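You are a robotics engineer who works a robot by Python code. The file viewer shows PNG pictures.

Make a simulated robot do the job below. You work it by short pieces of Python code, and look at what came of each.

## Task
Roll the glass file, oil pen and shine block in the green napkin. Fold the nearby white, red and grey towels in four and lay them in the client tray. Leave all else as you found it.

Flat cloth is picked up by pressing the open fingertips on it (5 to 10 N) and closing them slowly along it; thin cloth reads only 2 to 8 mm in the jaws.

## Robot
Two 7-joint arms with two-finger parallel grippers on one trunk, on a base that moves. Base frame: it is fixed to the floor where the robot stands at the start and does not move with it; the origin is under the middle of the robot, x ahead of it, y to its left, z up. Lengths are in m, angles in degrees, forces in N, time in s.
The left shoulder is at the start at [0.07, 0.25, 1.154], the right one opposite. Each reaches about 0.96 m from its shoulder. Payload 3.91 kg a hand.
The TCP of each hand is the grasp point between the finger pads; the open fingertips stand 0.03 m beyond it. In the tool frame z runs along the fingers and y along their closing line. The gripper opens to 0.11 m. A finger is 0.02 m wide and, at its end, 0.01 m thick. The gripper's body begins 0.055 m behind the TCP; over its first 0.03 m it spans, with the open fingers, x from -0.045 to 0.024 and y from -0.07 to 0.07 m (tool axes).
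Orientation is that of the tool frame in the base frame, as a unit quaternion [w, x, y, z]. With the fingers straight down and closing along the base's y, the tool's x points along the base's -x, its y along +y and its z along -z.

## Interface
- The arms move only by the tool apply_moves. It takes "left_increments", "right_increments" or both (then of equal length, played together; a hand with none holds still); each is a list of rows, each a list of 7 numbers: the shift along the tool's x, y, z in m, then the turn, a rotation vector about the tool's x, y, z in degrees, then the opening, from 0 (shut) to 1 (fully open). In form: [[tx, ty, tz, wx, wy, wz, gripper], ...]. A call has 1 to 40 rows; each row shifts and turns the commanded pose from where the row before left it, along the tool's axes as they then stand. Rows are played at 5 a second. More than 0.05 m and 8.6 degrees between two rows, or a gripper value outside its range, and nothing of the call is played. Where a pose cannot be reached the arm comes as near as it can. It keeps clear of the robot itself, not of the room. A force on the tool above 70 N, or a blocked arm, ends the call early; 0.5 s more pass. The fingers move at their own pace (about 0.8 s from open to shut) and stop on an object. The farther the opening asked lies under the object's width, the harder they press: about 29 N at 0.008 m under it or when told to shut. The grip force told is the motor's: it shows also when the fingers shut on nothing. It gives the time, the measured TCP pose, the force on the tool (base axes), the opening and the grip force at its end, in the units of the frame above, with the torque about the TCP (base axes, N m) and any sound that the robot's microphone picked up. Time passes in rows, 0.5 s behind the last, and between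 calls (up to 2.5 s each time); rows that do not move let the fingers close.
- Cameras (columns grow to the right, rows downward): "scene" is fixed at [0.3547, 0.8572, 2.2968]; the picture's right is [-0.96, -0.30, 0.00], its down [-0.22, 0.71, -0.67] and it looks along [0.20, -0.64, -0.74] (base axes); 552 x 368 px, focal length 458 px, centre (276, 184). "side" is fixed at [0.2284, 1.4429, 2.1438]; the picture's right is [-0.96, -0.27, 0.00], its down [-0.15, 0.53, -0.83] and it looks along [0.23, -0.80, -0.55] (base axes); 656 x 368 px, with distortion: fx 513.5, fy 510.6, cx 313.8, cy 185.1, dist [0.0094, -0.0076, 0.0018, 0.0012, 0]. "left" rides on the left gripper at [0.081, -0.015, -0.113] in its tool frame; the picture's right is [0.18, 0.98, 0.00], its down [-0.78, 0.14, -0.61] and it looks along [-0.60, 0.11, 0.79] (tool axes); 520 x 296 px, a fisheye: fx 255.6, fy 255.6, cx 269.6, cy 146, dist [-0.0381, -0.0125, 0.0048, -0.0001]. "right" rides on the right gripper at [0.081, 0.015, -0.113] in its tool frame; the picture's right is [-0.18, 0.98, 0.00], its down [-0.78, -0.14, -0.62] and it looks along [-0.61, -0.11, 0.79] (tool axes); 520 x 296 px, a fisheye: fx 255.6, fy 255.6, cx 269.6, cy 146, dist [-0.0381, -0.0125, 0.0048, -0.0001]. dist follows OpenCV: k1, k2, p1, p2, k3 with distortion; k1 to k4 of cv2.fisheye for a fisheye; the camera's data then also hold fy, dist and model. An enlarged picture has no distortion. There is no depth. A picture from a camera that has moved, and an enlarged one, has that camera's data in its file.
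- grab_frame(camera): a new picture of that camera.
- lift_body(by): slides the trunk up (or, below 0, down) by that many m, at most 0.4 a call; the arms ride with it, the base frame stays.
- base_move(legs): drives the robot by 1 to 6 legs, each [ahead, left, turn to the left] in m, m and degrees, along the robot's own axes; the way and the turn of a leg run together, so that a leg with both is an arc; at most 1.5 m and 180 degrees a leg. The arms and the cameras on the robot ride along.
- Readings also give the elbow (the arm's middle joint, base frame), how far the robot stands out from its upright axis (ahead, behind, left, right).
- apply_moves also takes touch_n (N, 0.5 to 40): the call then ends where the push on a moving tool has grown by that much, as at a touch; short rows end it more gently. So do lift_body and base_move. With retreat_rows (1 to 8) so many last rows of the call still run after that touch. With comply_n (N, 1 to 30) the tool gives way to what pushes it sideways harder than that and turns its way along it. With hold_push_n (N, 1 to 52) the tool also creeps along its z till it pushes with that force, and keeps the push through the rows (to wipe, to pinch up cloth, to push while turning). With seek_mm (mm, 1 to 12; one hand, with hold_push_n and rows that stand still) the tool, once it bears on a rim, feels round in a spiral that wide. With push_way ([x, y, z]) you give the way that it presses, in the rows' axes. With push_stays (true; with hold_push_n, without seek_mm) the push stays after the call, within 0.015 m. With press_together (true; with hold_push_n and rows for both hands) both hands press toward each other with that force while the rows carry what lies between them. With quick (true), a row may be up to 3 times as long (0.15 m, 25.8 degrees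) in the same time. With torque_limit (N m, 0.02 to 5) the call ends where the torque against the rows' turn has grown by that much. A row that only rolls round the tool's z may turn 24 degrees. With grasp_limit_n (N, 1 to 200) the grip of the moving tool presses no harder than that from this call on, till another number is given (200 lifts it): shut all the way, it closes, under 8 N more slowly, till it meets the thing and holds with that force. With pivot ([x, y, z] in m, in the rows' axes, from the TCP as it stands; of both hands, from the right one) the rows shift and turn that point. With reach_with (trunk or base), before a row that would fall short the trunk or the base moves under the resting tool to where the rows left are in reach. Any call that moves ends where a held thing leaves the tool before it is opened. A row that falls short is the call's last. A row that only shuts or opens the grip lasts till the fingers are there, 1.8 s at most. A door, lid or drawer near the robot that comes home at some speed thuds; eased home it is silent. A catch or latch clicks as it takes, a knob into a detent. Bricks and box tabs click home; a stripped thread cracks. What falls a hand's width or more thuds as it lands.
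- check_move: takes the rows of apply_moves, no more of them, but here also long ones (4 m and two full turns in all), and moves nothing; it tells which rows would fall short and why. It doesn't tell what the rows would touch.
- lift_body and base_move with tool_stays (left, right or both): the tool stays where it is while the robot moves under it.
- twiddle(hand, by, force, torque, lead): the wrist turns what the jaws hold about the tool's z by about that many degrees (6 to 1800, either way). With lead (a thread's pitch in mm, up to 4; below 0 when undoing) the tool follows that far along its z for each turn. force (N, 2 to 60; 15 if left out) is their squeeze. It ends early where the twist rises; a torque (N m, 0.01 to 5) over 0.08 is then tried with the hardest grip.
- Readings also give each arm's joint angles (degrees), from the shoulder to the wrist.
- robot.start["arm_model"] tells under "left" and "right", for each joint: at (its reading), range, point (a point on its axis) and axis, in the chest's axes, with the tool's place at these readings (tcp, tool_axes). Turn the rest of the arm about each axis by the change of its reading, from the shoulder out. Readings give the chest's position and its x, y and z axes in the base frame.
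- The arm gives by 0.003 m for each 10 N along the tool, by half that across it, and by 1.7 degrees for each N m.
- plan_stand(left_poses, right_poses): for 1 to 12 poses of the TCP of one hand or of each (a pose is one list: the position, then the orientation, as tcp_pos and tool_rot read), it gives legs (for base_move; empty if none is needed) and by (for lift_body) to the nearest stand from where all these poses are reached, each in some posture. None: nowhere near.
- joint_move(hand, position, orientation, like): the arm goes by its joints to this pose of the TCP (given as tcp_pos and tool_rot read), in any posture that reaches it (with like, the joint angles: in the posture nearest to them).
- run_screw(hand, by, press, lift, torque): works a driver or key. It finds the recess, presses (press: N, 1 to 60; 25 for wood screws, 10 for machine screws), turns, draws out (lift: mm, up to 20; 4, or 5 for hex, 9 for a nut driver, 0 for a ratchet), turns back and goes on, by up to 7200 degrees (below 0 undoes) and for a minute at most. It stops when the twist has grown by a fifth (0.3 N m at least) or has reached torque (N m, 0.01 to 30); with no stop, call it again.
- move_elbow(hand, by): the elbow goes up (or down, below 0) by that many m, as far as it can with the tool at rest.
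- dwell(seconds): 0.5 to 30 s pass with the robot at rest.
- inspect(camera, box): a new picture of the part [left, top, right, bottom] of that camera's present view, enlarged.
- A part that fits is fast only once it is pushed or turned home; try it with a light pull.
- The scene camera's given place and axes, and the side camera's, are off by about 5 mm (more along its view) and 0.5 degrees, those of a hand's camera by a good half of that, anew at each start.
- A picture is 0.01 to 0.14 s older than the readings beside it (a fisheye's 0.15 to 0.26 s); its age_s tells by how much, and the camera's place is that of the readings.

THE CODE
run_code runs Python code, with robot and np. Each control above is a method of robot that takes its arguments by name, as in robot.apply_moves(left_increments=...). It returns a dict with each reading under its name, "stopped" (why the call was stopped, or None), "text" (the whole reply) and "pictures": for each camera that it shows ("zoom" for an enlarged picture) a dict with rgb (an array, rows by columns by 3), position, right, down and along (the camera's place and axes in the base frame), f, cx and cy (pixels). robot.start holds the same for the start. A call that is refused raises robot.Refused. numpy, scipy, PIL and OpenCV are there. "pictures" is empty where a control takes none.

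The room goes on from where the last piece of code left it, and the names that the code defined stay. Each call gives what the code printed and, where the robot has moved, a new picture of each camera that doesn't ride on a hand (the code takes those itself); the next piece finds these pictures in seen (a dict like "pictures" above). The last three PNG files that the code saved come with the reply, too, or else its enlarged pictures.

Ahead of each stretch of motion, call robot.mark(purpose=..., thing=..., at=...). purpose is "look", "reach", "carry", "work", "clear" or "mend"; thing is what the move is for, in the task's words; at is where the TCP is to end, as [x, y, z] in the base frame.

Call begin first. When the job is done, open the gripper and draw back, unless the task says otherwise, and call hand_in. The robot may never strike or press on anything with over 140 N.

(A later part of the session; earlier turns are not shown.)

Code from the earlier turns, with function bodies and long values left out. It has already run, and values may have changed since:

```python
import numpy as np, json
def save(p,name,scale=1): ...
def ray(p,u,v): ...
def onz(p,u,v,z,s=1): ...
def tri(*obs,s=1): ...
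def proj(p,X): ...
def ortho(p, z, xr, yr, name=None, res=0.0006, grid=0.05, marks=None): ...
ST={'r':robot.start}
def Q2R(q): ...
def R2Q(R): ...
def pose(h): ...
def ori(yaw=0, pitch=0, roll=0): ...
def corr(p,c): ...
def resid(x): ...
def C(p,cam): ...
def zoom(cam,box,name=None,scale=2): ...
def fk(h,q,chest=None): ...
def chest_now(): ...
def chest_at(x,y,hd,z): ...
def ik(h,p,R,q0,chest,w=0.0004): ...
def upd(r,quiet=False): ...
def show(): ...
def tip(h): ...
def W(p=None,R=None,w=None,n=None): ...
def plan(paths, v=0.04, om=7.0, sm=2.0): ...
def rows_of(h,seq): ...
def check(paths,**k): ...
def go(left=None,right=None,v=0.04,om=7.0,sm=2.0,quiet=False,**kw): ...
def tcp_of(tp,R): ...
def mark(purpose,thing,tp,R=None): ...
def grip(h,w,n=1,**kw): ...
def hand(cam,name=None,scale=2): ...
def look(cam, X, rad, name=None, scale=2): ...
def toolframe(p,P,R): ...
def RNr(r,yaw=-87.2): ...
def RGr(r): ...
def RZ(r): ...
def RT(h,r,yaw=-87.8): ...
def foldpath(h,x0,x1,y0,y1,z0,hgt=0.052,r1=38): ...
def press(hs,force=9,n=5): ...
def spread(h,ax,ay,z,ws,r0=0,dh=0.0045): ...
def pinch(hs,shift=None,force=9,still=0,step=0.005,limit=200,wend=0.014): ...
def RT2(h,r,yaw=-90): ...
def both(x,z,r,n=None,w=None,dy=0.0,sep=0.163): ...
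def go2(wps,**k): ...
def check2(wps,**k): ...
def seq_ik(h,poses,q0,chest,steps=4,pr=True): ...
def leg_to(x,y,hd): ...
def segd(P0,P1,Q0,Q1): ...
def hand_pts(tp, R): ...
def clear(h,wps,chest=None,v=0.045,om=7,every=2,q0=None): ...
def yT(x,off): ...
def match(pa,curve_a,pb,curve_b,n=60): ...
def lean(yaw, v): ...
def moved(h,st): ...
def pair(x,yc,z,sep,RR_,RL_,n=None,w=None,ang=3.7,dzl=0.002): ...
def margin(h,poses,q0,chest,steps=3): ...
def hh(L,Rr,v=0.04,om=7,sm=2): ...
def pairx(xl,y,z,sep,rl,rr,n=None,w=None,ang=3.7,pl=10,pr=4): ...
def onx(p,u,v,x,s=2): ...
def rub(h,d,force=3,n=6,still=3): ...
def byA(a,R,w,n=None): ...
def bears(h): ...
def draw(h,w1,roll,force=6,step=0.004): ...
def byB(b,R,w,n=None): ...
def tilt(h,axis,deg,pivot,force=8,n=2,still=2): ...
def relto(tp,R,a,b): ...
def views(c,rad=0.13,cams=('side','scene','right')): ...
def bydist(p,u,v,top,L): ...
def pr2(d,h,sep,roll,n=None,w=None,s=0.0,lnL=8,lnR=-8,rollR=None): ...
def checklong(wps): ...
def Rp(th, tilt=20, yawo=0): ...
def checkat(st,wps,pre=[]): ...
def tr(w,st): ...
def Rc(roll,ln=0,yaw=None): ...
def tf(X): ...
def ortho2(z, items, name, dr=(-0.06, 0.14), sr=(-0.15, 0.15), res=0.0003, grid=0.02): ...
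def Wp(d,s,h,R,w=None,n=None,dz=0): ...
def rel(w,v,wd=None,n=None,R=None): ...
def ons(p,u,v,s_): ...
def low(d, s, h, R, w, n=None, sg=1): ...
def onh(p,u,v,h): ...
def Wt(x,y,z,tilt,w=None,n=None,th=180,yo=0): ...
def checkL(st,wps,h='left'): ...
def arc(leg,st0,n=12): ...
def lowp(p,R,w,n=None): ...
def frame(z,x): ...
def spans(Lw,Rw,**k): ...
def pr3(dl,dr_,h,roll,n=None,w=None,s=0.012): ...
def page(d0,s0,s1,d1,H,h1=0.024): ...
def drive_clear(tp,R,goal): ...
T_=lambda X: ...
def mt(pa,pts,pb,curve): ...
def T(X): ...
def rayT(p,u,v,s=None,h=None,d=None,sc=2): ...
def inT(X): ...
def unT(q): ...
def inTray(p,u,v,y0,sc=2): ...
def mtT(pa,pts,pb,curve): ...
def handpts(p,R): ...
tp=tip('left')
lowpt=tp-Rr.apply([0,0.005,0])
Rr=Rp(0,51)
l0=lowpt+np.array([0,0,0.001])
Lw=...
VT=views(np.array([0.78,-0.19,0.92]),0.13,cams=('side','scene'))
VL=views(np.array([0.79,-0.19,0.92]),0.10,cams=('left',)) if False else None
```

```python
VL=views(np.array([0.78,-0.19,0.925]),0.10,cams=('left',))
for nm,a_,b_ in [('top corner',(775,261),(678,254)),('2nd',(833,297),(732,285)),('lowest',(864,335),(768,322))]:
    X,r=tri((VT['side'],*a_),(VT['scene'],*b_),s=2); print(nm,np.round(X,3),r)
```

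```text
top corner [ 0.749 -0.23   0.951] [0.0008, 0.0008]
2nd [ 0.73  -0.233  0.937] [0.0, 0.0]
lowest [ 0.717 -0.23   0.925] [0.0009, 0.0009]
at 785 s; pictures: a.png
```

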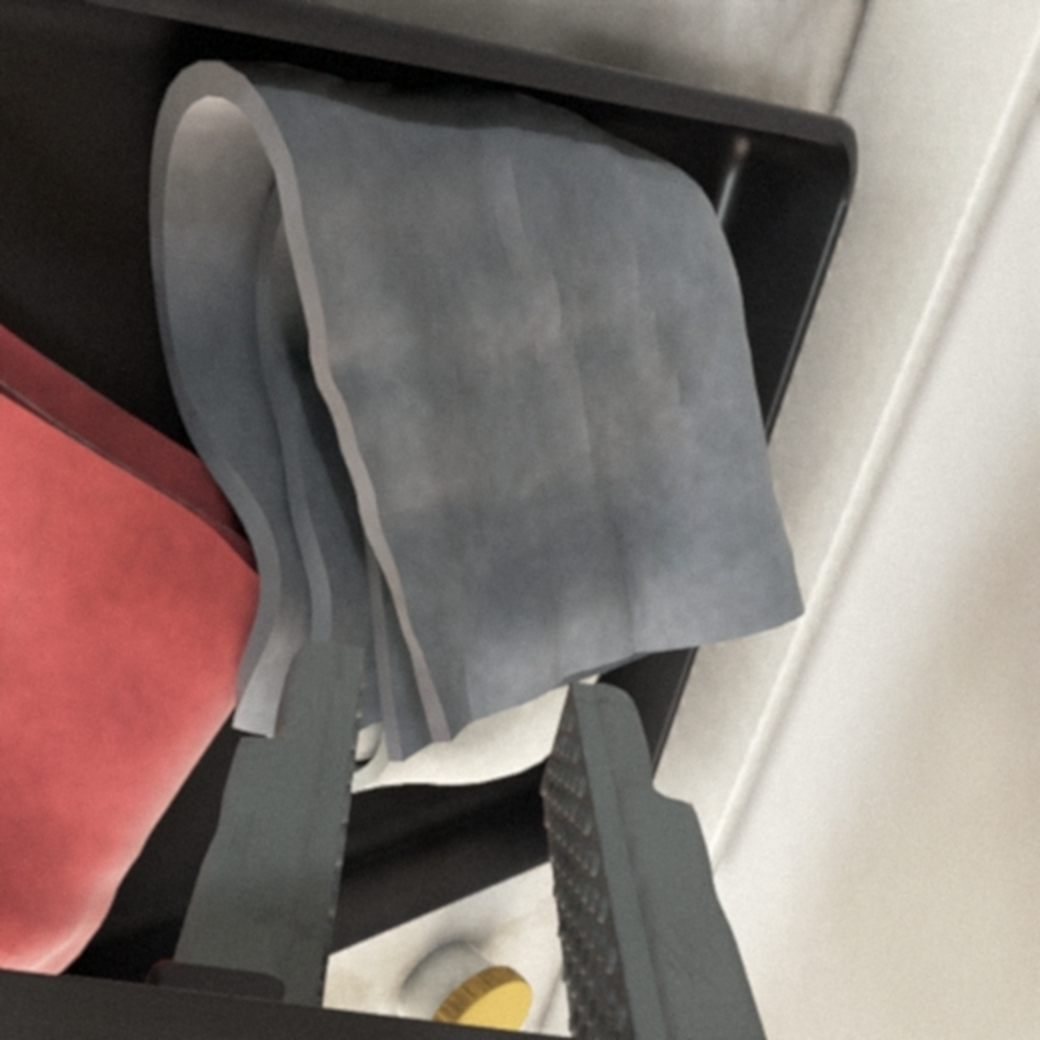

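```python
Lw=[W(np.array([0.65,-0.198,1.04]),Rp(0,47),0.06),W(np.array([0.48,-0.2,1.08]),Rp(0,42),0.11)]
Rw=[W(tip('right'),pose('right')[1],0.11)]
check({'left':Lw,'right':Rw})
mark('clear','grey towel',Lw[-1]['p'],Lw[-1]['R'])
go(left=Lw,right=Rw,v=0.035)
```

```text
10 rows: every row is in reach
t 788.5 stopped None base [-0.049, -0.2775, -4.3] chest z 1.19
left tip [ 0.4802 -0.1997  1.0784] z [ 0.74  0.05 -0.67] y [0.67 0.05 0.75] F [0.5, 0.3, 0.2] w 0.1076 gf 0.1 q [84.6, 34.1, -77.5, 136.3, 44.8, -111.3, 6.3] elb [0.397, 0.1471, 1.162]
right tip [ 0.257  -0.7023  1.0473] z [ 0.35  0.52 -0.78] y [ 0.88 -0.47  0.08] F [0.1, -0.3, 0.0] w 0.11 gf 0.2 q [130.4, 118.8, -110.5, 134.9, -67.6, 83.7, -45.2] elb [-0.1538, -0.8809, 1.071]
  > left joints allow a turn about the tool's z of: [220.0, -170.0]
  > right joints allow a turn about the tool's z of: [220.0, -130.0]
at 789 s; pictures: scene, side
```

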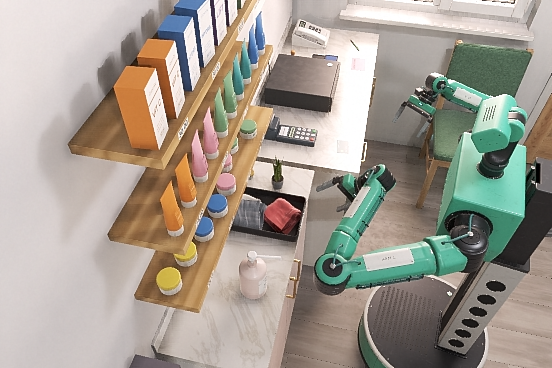

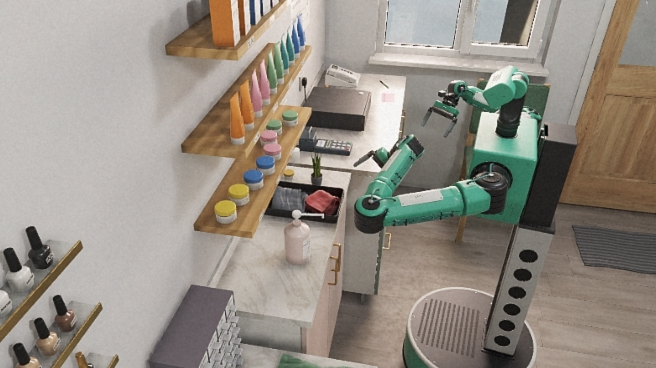

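```python
VT=views(np.array([0.73,-0.21,0.91]),0.17,cams=('side','left'))
zoom('side',[230,320,390,368],'c.png')
print(ST['r']['left_gripper_width'],ST['r']['right_gripper_width'])
```

```text
0.1076 0.11
at 789 s; pictures: a.png, b.png, c.png
```

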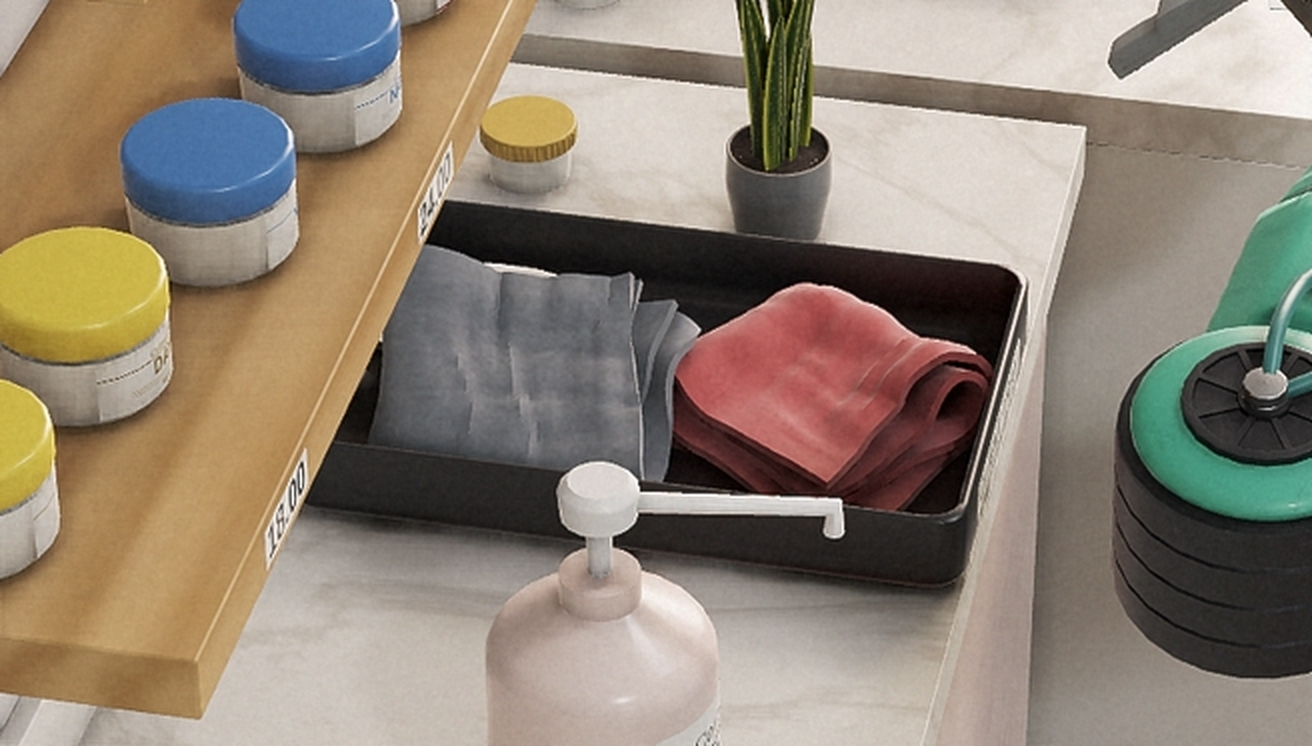

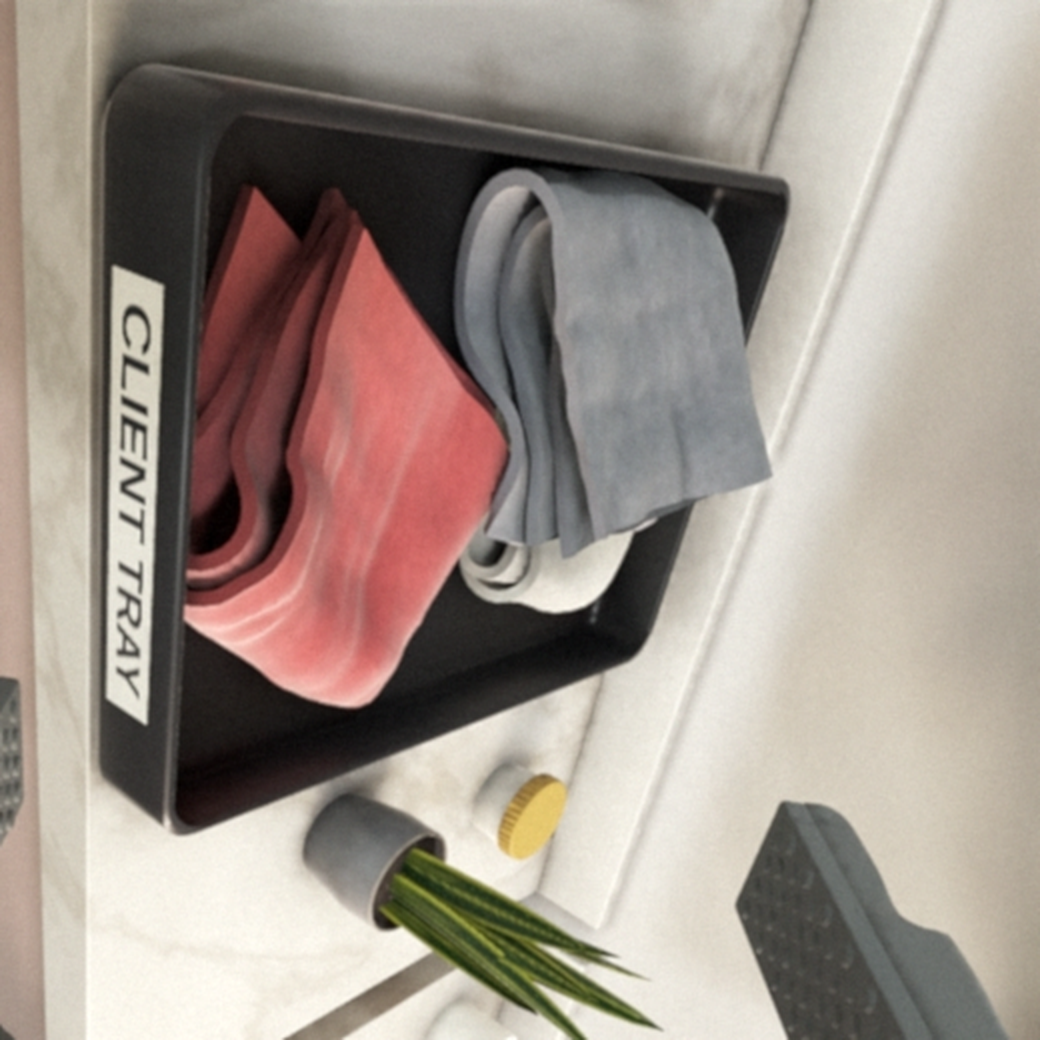

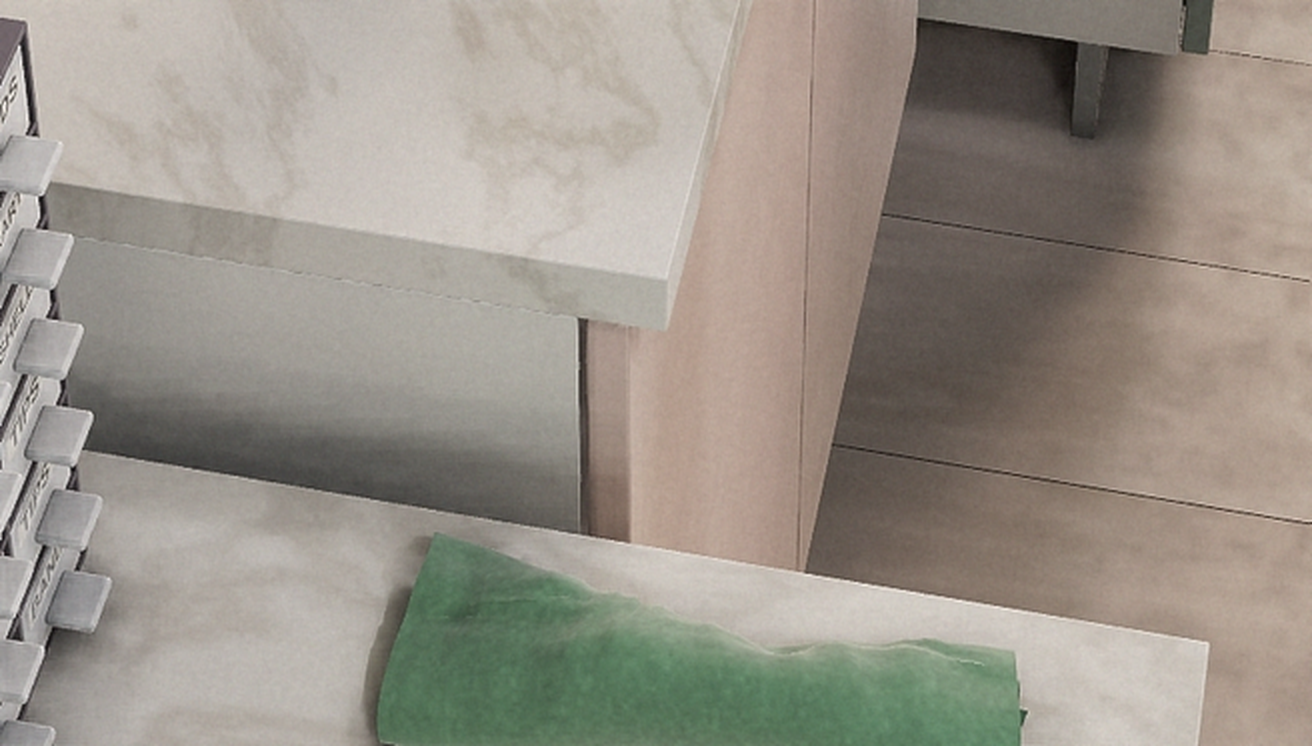

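Request:
hand_in()

```text
Handed in.
```

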